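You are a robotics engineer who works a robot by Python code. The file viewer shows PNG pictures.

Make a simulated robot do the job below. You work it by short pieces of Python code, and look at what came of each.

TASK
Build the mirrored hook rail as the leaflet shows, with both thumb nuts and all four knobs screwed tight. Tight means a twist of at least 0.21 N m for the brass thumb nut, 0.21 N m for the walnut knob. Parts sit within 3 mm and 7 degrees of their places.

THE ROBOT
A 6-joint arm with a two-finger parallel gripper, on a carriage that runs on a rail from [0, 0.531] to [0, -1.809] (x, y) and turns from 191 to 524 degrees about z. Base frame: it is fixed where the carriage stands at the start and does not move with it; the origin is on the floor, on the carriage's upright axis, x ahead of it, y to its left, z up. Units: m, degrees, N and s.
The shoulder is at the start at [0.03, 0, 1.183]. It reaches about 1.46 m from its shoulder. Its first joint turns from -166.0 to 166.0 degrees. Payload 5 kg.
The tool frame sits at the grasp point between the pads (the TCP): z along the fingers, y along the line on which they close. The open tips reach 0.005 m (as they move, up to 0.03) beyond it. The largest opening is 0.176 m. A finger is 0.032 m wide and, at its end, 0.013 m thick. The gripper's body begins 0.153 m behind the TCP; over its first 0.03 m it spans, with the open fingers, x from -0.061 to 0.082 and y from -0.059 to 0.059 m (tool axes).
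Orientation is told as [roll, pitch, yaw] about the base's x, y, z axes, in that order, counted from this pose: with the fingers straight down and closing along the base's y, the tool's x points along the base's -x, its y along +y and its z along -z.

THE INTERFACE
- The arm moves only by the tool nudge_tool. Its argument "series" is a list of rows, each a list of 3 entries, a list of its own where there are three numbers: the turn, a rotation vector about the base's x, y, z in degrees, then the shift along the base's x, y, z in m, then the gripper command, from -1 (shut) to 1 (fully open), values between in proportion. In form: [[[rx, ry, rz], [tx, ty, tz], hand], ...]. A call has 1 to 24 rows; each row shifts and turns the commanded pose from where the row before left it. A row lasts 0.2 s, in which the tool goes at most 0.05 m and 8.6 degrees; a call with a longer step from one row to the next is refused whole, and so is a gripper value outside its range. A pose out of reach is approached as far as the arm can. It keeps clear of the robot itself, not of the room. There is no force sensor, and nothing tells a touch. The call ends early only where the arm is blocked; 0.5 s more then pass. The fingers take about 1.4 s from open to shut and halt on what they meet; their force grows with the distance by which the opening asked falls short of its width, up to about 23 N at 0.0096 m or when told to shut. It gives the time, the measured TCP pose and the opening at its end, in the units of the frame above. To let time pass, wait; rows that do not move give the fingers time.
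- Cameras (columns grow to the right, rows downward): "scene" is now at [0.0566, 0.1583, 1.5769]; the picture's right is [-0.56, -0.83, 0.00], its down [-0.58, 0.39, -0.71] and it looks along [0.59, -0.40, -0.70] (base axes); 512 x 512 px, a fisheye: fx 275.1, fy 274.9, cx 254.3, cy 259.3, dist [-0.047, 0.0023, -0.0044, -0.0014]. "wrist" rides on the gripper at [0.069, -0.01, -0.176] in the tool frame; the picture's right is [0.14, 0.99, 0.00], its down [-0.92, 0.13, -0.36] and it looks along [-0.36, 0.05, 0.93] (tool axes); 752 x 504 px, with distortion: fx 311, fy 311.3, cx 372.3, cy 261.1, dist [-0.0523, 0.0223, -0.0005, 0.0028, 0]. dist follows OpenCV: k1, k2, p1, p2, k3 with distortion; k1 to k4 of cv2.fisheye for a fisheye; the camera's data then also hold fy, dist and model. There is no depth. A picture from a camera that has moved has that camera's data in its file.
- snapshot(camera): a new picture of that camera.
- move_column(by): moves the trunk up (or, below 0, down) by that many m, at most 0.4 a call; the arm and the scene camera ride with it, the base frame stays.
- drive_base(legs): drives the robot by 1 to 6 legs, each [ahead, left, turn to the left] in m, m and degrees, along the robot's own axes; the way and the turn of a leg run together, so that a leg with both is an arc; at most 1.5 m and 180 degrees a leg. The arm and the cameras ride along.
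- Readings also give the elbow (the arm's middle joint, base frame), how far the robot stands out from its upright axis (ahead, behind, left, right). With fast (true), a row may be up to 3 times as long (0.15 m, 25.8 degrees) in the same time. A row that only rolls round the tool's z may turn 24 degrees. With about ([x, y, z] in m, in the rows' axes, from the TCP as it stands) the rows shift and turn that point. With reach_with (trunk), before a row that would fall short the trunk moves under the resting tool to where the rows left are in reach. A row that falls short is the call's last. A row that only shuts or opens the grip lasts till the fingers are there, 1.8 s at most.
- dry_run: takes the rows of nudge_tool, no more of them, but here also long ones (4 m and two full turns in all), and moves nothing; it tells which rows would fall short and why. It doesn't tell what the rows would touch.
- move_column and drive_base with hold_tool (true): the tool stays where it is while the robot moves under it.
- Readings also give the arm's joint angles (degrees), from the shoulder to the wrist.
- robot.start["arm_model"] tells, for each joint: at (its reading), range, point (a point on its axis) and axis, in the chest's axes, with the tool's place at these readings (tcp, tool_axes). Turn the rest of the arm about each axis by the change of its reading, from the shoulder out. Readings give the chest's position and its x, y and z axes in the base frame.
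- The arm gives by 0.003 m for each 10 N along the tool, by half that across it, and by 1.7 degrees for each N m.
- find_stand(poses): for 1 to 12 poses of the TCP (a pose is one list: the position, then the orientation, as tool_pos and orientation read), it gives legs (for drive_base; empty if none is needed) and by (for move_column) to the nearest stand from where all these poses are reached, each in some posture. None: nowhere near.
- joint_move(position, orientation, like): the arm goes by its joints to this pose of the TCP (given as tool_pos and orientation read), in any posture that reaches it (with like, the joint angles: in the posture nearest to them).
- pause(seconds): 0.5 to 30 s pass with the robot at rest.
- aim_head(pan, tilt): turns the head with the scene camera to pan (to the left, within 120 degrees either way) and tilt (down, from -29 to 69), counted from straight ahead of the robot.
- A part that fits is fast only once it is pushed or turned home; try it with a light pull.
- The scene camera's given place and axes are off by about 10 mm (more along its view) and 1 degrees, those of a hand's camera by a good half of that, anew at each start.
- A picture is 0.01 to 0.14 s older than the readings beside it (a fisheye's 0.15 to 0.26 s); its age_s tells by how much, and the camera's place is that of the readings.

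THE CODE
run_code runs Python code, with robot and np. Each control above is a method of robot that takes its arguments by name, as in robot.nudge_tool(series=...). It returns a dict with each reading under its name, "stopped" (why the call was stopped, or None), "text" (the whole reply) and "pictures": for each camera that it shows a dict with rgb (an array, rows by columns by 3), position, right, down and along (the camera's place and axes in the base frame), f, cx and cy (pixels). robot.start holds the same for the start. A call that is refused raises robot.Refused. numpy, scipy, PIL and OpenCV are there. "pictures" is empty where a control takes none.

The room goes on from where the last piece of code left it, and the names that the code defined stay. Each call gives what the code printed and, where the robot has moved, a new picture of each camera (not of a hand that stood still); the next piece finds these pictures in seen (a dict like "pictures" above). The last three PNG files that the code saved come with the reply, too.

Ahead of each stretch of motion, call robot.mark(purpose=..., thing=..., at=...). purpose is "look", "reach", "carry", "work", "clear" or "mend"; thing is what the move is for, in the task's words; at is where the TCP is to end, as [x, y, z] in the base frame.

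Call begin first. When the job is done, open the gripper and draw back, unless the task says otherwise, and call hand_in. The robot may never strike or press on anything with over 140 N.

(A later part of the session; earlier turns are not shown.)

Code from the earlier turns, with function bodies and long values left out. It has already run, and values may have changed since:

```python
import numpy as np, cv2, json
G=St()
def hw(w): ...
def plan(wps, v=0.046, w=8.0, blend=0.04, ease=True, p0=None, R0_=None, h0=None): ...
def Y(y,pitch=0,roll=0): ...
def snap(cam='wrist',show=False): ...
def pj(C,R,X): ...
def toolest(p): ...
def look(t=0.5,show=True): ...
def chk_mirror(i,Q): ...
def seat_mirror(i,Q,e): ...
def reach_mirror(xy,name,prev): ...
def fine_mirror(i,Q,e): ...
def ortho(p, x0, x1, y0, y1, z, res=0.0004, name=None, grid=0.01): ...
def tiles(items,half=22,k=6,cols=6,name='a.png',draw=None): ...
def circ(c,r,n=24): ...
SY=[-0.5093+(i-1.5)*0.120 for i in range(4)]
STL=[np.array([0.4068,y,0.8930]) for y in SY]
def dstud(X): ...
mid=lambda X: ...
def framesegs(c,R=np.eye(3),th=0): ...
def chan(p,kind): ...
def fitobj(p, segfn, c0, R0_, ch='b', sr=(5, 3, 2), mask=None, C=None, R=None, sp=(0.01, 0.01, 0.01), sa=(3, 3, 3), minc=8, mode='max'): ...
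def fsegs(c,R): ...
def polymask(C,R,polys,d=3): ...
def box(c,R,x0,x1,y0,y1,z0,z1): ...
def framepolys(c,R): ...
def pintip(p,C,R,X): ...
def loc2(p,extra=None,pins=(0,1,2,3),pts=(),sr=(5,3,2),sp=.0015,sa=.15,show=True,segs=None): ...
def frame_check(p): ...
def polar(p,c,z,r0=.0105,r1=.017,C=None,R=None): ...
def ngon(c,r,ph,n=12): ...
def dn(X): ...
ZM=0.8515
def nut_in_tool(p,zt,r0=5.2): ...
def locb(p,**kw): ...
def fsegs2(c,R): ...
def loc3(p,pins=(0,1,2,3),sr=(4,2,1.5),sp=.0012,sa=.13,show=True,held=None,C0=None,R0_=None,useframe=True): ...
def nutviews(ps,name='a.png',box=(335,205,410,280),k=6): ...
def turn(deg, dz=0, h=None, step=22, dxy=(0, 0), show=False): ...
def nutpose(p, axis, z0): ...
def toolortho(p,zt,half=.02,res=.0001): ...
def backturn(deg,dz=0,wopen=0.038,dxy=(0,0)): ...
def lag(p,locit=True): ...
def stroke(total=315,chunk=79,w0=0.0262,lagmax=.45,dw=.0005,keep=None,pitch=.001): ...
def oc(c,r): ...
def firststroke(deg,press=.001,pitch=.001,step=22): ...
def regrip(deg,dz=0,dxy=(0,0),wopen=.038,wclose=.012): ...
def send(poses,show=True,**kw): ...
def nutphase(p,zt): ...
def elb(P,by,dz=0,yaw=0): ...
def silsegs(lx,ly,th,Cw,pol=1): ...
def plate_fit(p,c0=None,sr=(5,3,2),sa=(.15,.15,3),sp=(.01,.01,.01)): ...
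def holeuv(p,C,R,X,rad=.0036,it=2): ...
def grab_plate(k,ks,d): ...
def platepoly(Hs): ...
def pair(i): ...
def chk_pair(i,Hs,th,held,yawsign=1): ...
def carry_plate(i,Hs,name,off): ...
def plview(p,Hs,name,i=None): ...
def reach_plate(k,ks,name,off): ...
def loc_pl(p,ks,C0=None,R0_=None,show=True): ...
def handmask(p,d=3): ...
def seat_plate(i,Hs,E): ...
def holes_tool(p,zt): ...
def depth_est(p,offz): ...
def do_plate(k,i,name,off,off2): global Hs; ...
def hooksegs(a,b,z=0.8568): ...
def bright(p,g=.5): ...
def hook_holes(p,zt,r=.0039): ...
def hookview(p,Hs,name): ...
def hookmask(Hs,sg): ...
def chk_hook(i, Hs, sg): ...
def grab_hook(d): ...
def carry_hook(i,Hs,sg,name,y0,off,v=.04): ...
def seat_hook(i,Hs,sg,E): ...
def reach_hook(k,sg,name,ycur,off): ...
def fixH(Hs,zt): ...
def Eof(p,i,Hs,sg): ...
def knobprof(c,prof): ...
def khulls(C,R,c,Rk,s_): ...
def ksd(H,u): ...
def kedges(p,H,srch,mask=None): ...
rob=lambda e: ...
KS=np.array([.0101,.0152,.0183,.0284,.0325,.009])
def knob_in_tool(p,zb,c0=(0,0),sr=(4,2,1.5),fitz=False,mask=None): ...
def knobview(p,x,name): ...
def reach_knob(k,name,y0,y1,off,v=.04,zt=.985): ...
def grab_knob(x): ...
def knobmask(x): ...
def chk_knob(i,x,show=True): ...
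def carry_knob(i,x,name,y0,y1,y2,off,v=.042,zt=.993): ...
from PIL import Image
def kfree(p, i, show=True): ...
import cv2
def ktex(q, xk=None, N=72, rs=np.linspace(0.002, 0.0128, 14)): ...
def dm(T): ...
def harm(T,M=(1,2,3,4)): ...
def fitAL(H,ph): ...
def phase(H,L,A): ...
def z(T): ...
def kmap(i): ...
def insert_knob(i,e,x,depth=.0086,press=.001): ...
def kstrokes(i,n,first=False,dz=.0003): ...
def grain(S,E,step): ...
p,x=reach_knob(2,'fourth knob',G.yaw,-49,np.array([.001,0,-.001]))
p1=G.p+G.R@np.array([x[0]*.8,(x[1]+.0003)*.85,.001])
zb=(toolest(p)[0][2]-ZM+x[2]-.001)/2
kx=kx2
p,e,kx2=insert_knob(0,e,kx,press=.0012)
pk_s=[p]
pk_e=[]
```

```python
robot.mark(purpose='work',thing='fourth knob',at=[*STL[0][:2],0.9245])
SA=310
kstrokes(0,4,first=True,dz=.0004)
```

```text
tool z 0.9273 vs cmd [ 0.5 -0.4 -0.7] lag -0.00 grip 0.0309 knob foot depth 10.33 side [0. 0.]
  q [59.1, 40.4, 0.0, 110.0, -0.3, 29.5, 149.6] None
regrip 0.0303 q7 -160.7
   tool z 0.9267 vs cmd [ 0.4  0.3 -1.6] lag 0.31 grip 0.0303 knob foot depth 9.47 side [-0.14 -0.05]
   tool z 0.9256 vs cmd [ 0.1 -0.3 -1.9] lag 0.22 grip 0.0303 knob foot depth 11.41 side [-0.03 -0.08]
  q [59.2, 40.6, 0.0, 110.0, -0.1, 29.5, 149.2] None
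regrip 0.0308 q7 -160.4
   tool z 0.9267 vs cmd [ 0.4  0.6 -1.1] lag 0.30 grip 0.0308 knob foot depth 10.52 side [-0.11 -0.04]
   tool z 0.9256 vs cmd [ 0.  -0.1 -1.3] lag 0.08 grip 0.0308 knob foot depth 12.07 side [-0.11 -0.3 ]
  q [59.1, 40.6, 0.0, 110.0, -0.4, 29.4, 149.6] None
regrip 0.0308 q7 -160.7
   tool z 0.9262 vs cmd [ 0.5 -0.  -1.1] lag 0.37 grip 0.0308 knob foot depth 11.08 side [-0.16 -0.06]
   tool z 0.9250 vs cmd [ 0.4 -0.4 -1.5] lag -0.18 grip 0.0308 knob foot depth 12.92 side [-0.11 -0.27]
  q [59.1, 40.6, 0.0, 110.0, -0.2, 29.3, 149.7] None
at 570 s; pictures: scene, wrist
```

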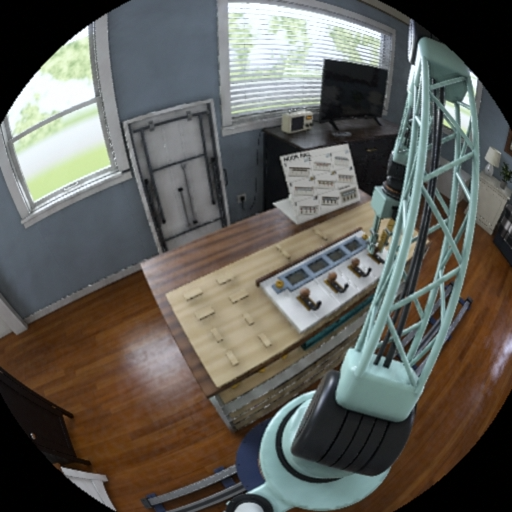

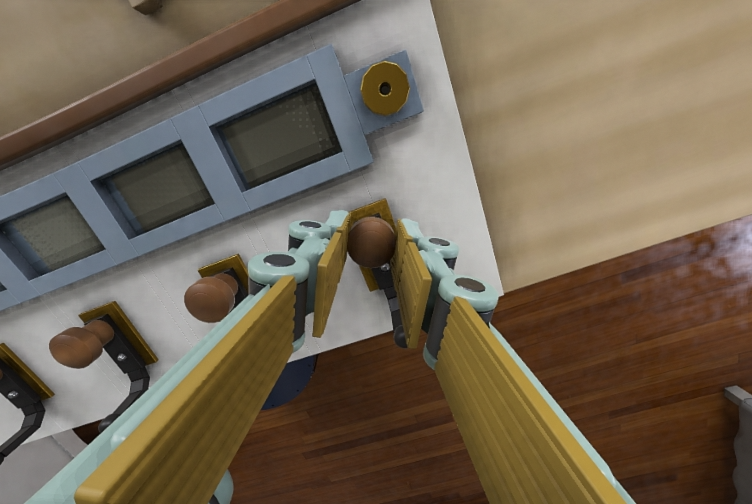

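```python
kstrokes(0,1,dz=.0003)
g4=grain(pk_s,pk_e,SA-360)
```

```text
regrip 0.0307 q7 -160.7
   tool z 0.9255 vs cmd [ 0.4  0.4 -1.3] lag 0.03 grip 0.0307 knob foot depth 11.99 side [-0.08 -0.03]
   tool z 0.9242 vs cmd [ 0.4 -0.3 -1.6] lag 0.66 grip 0.0307 knob foot depth 13.82 side [0.1  0.27]
  q [59.2, 40.6, 0.0, 110.2, 0.1, 29.0, 148.5] None
res 0.0149 amp [0.07  0.031 0.019 0.003]
0 start 0.0 0.0027 0.1695  end 2.0 0.0039 0.19  slip -2.0
1 start -48.0 0.0046 0.183  end -50.0 0.0064 0.1568  slip 2.0
2 start -100.0 0.0029 0.178  end -93.0 0.0019 0.1753  slip -7.0
3 start -152.0 0.0023 0.1622  end -153.0 0.0023 0.1723  slip 1.0
4 start 160.0 0.0023 0.1679  end 75.0 0.0053 0.172  slip 85.0
at 579 s; pictures: scene, wrist
```

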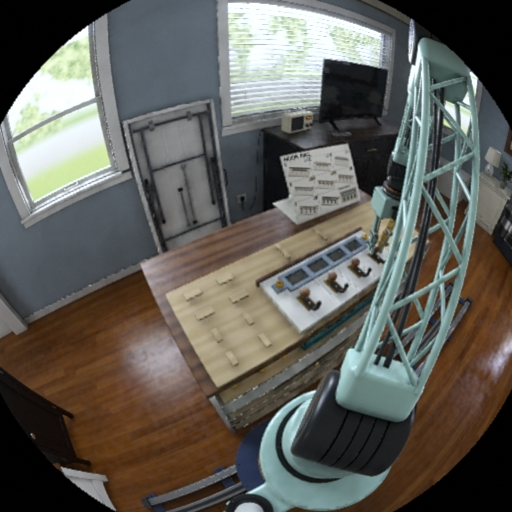

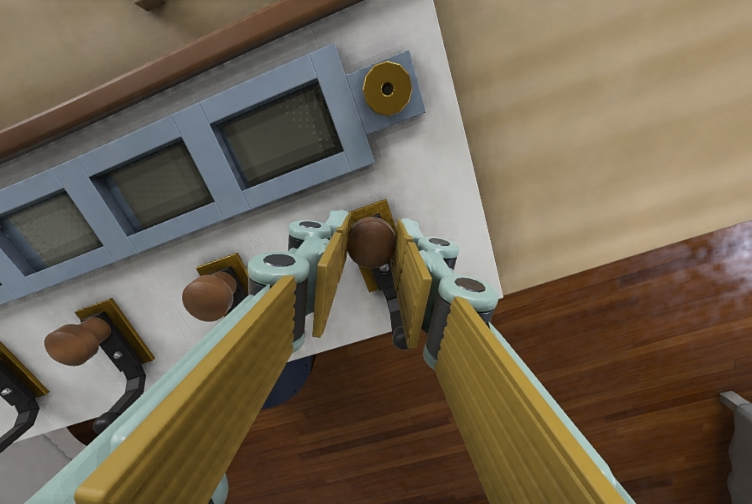

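```python
end=np.array([.35,-.52,1.13])
robot.mark(purpose='clear',thing='fourth knob',at=end.tolist())
send([(G.p,G.R,hw(.040))],show=False);kmap(0)
y0=G.yaw
send(plan([(G.p+[0,0,.04],None,hw(.044)),(G.p+[0,.01,.10],Y(y0+5),hw(.08)),(end,Y(-180),1.0)],v=.042,w=8,blend=.03),show=False);G.yaw=-180
p=look();t,R=loc3(p,pins=[]);s=snap('scene')
Image.fromarray(cv2.resize(p['rgb'],None,fx=2,fy=2,interpolation=cv2.INTER_CUBIC)).save('a.png')
Image.fromarray(cv2.resize(s['rgb'][130:400,130:450],None,fx=4,fy=4,interpolation=cv2.INTER_CUBIC)).save('b.png')
```

```text
t 582.6 pos [0.3503, -0.5196, 1.1308] ori [-0.3, 0.3, 180.1] grip 0.1756 | err mm [0.3 0.4 0.8] deg [ 0.3 -0.3  0.1] q [55.2, 15.6, 0.0, 124.6, 0.5, 39.8, 124.8] stopped None wi 181
loc [-0.5  0.2 -0. ] [ 0.01  0.07 -0.04] n 24 0 med 0.09 tool [ 0.3501 -0.5189  1.1303] ori [  -0.23    0.21 -179.98] vs cmd [0.1 1.1 0.2] [ 0.23 -0.21  0.01]
at 583 s; pictures: scene, wrist, a.png, b.png
```

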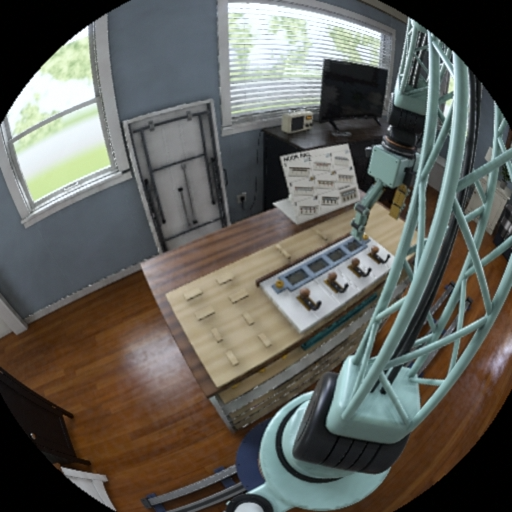

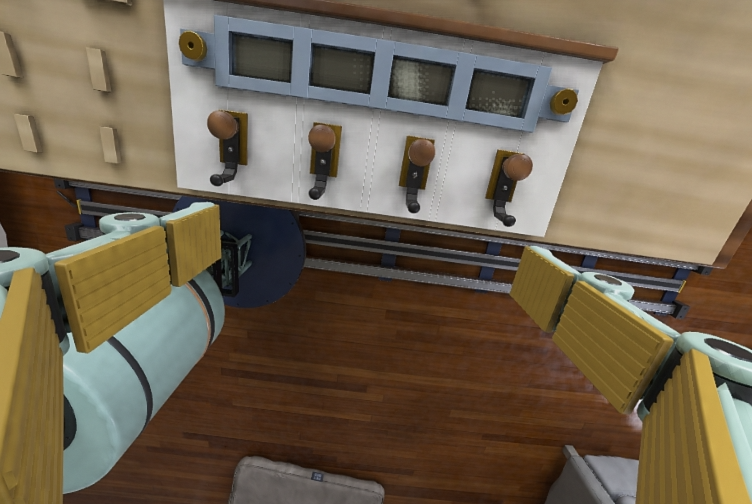

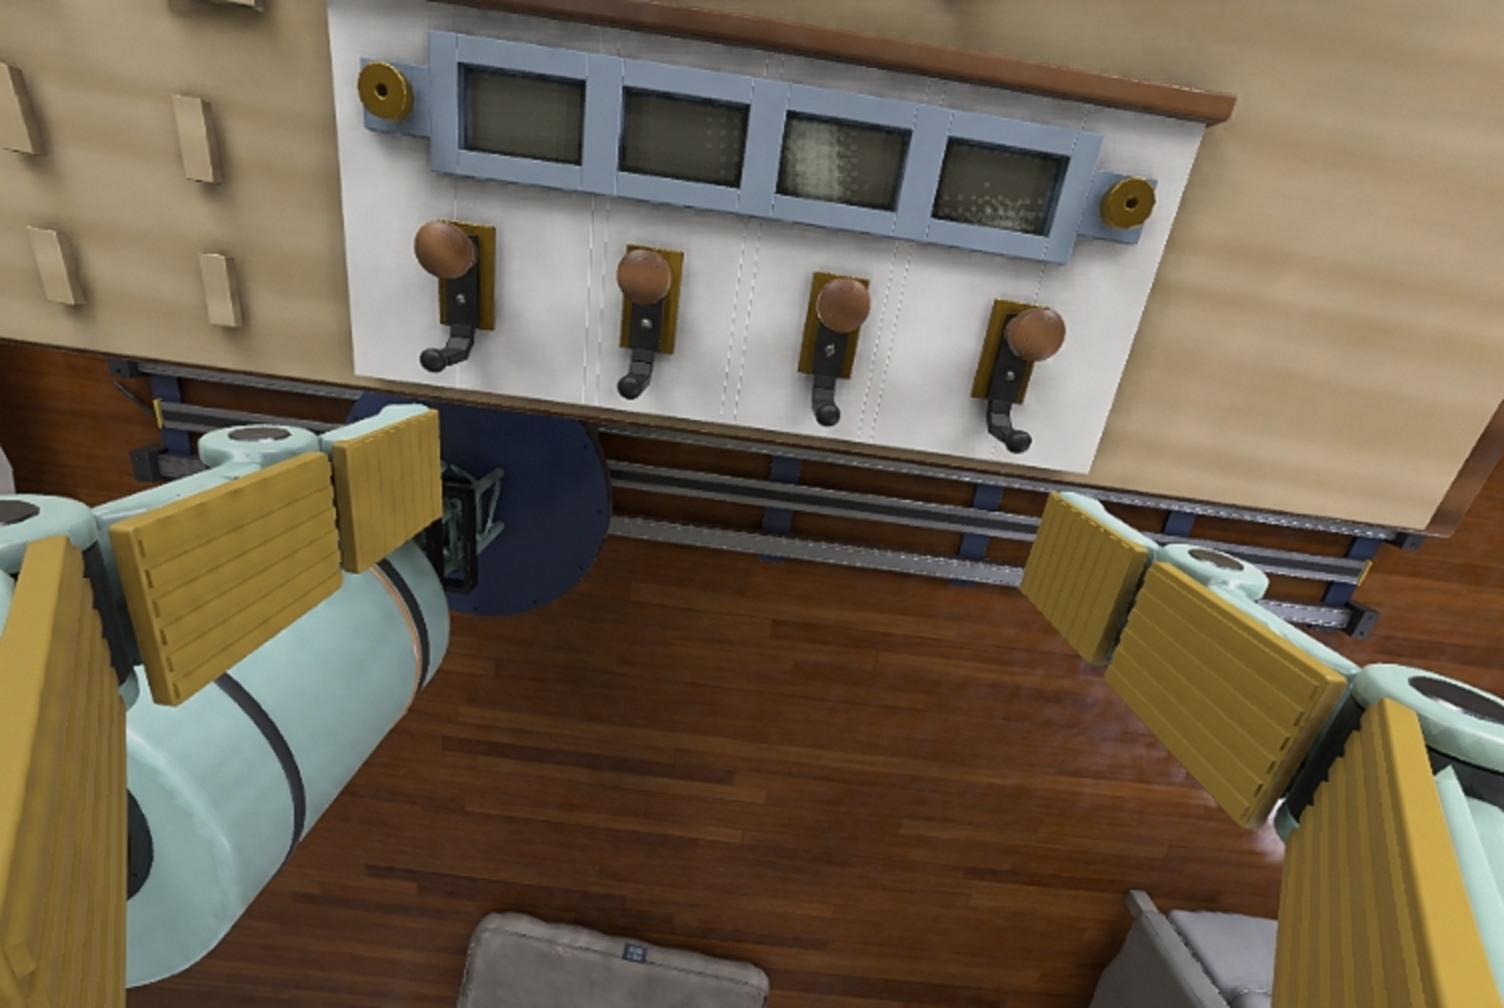

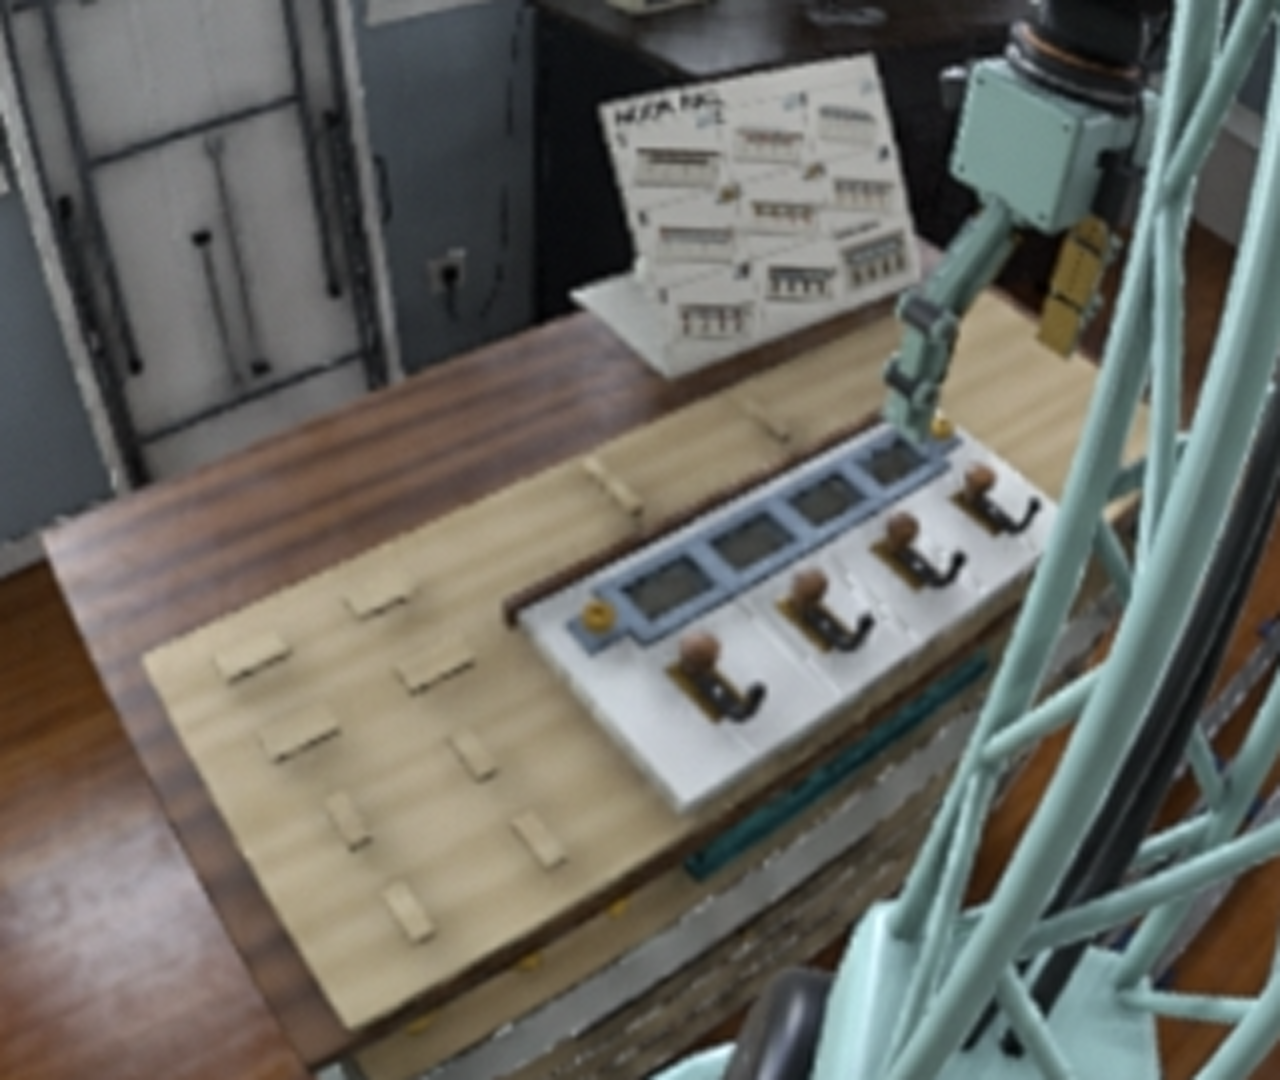

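```python
C,Rc=p['C'],p['R']
def orth(z,x0=.31,x1=.545,y0=-.77,y1=-.25,s=2800):
    xs=np.linspace(x1,x0,int((x1-x0)*s));ys=np.linspace(y1,y0,int((y1-y0)*s));X,Yy=np.meshgrid(xs,ys,indexing='ij')
    uv=pj(C,Rc,np.c_[X.ravel(),Yy.ravel(),np.full(X.size,z)]).astype(np.float32).reshape(*X.shape,2)
    im=cv2.remap(p['rgb'],uv[...,0],uv[...,1],cv2.INTER_CUBIC);f=lambda x,y:(int(round((y1-y)*s)),int(round((x1-x)*s)))
    return im,f
im,f=orth(.878)
for y in SY:
    cv2.line(im,f(.43,y),f(.33,y),(255,0,0),1)
Image.fromarray(im).save('a.png')
# knobs against the model, seated
T=[]
for i in range(4):
    x=np.array([STL[i][0],STL[i][1],.8805]);c=pj(C,Rc,x+[0,0,.02])[0];u0,v0=int(c[0])-28,int(c[1])-28;k=6
    t=cv2.resize(p['rgb'][v0:v0+56,u0:u0+56],None,fx=k,fy=k,interpolation=cv2.INTER_CUBIC)
    for h,r in((KS[2],KS[1]),(KS[3],KS[1])):
        uv=(pj(C,Rc,circ(x+[0,0,h],r,32))-[u0,v0]+.5)*k;cv2.polylines(t,[np.round(uv).astype(np.int32)],True,(255,0,0),1)
    T.append(t)
Image.fromarray(np.hstack(T[::-1])).save('b.png')
```

```text
at 583 s; pictures: a.png, b.png
```

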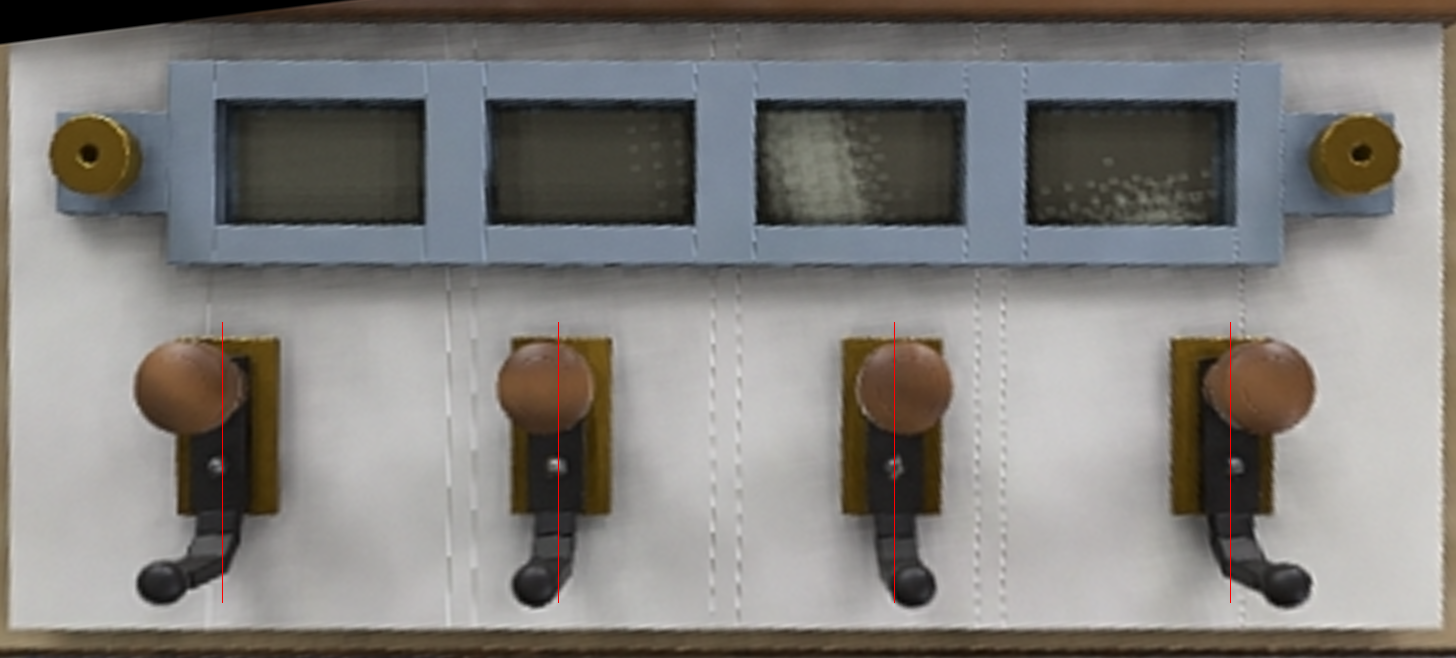

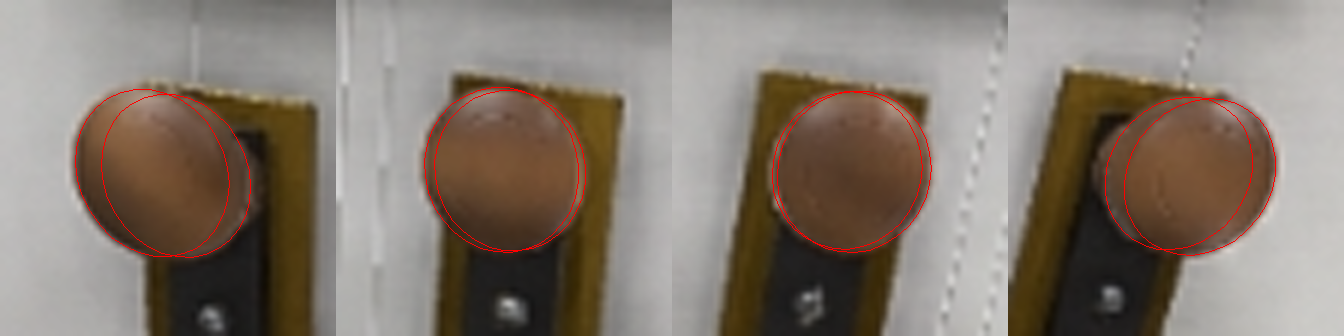

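Request:
hand_in()

```text
Handed in.
```

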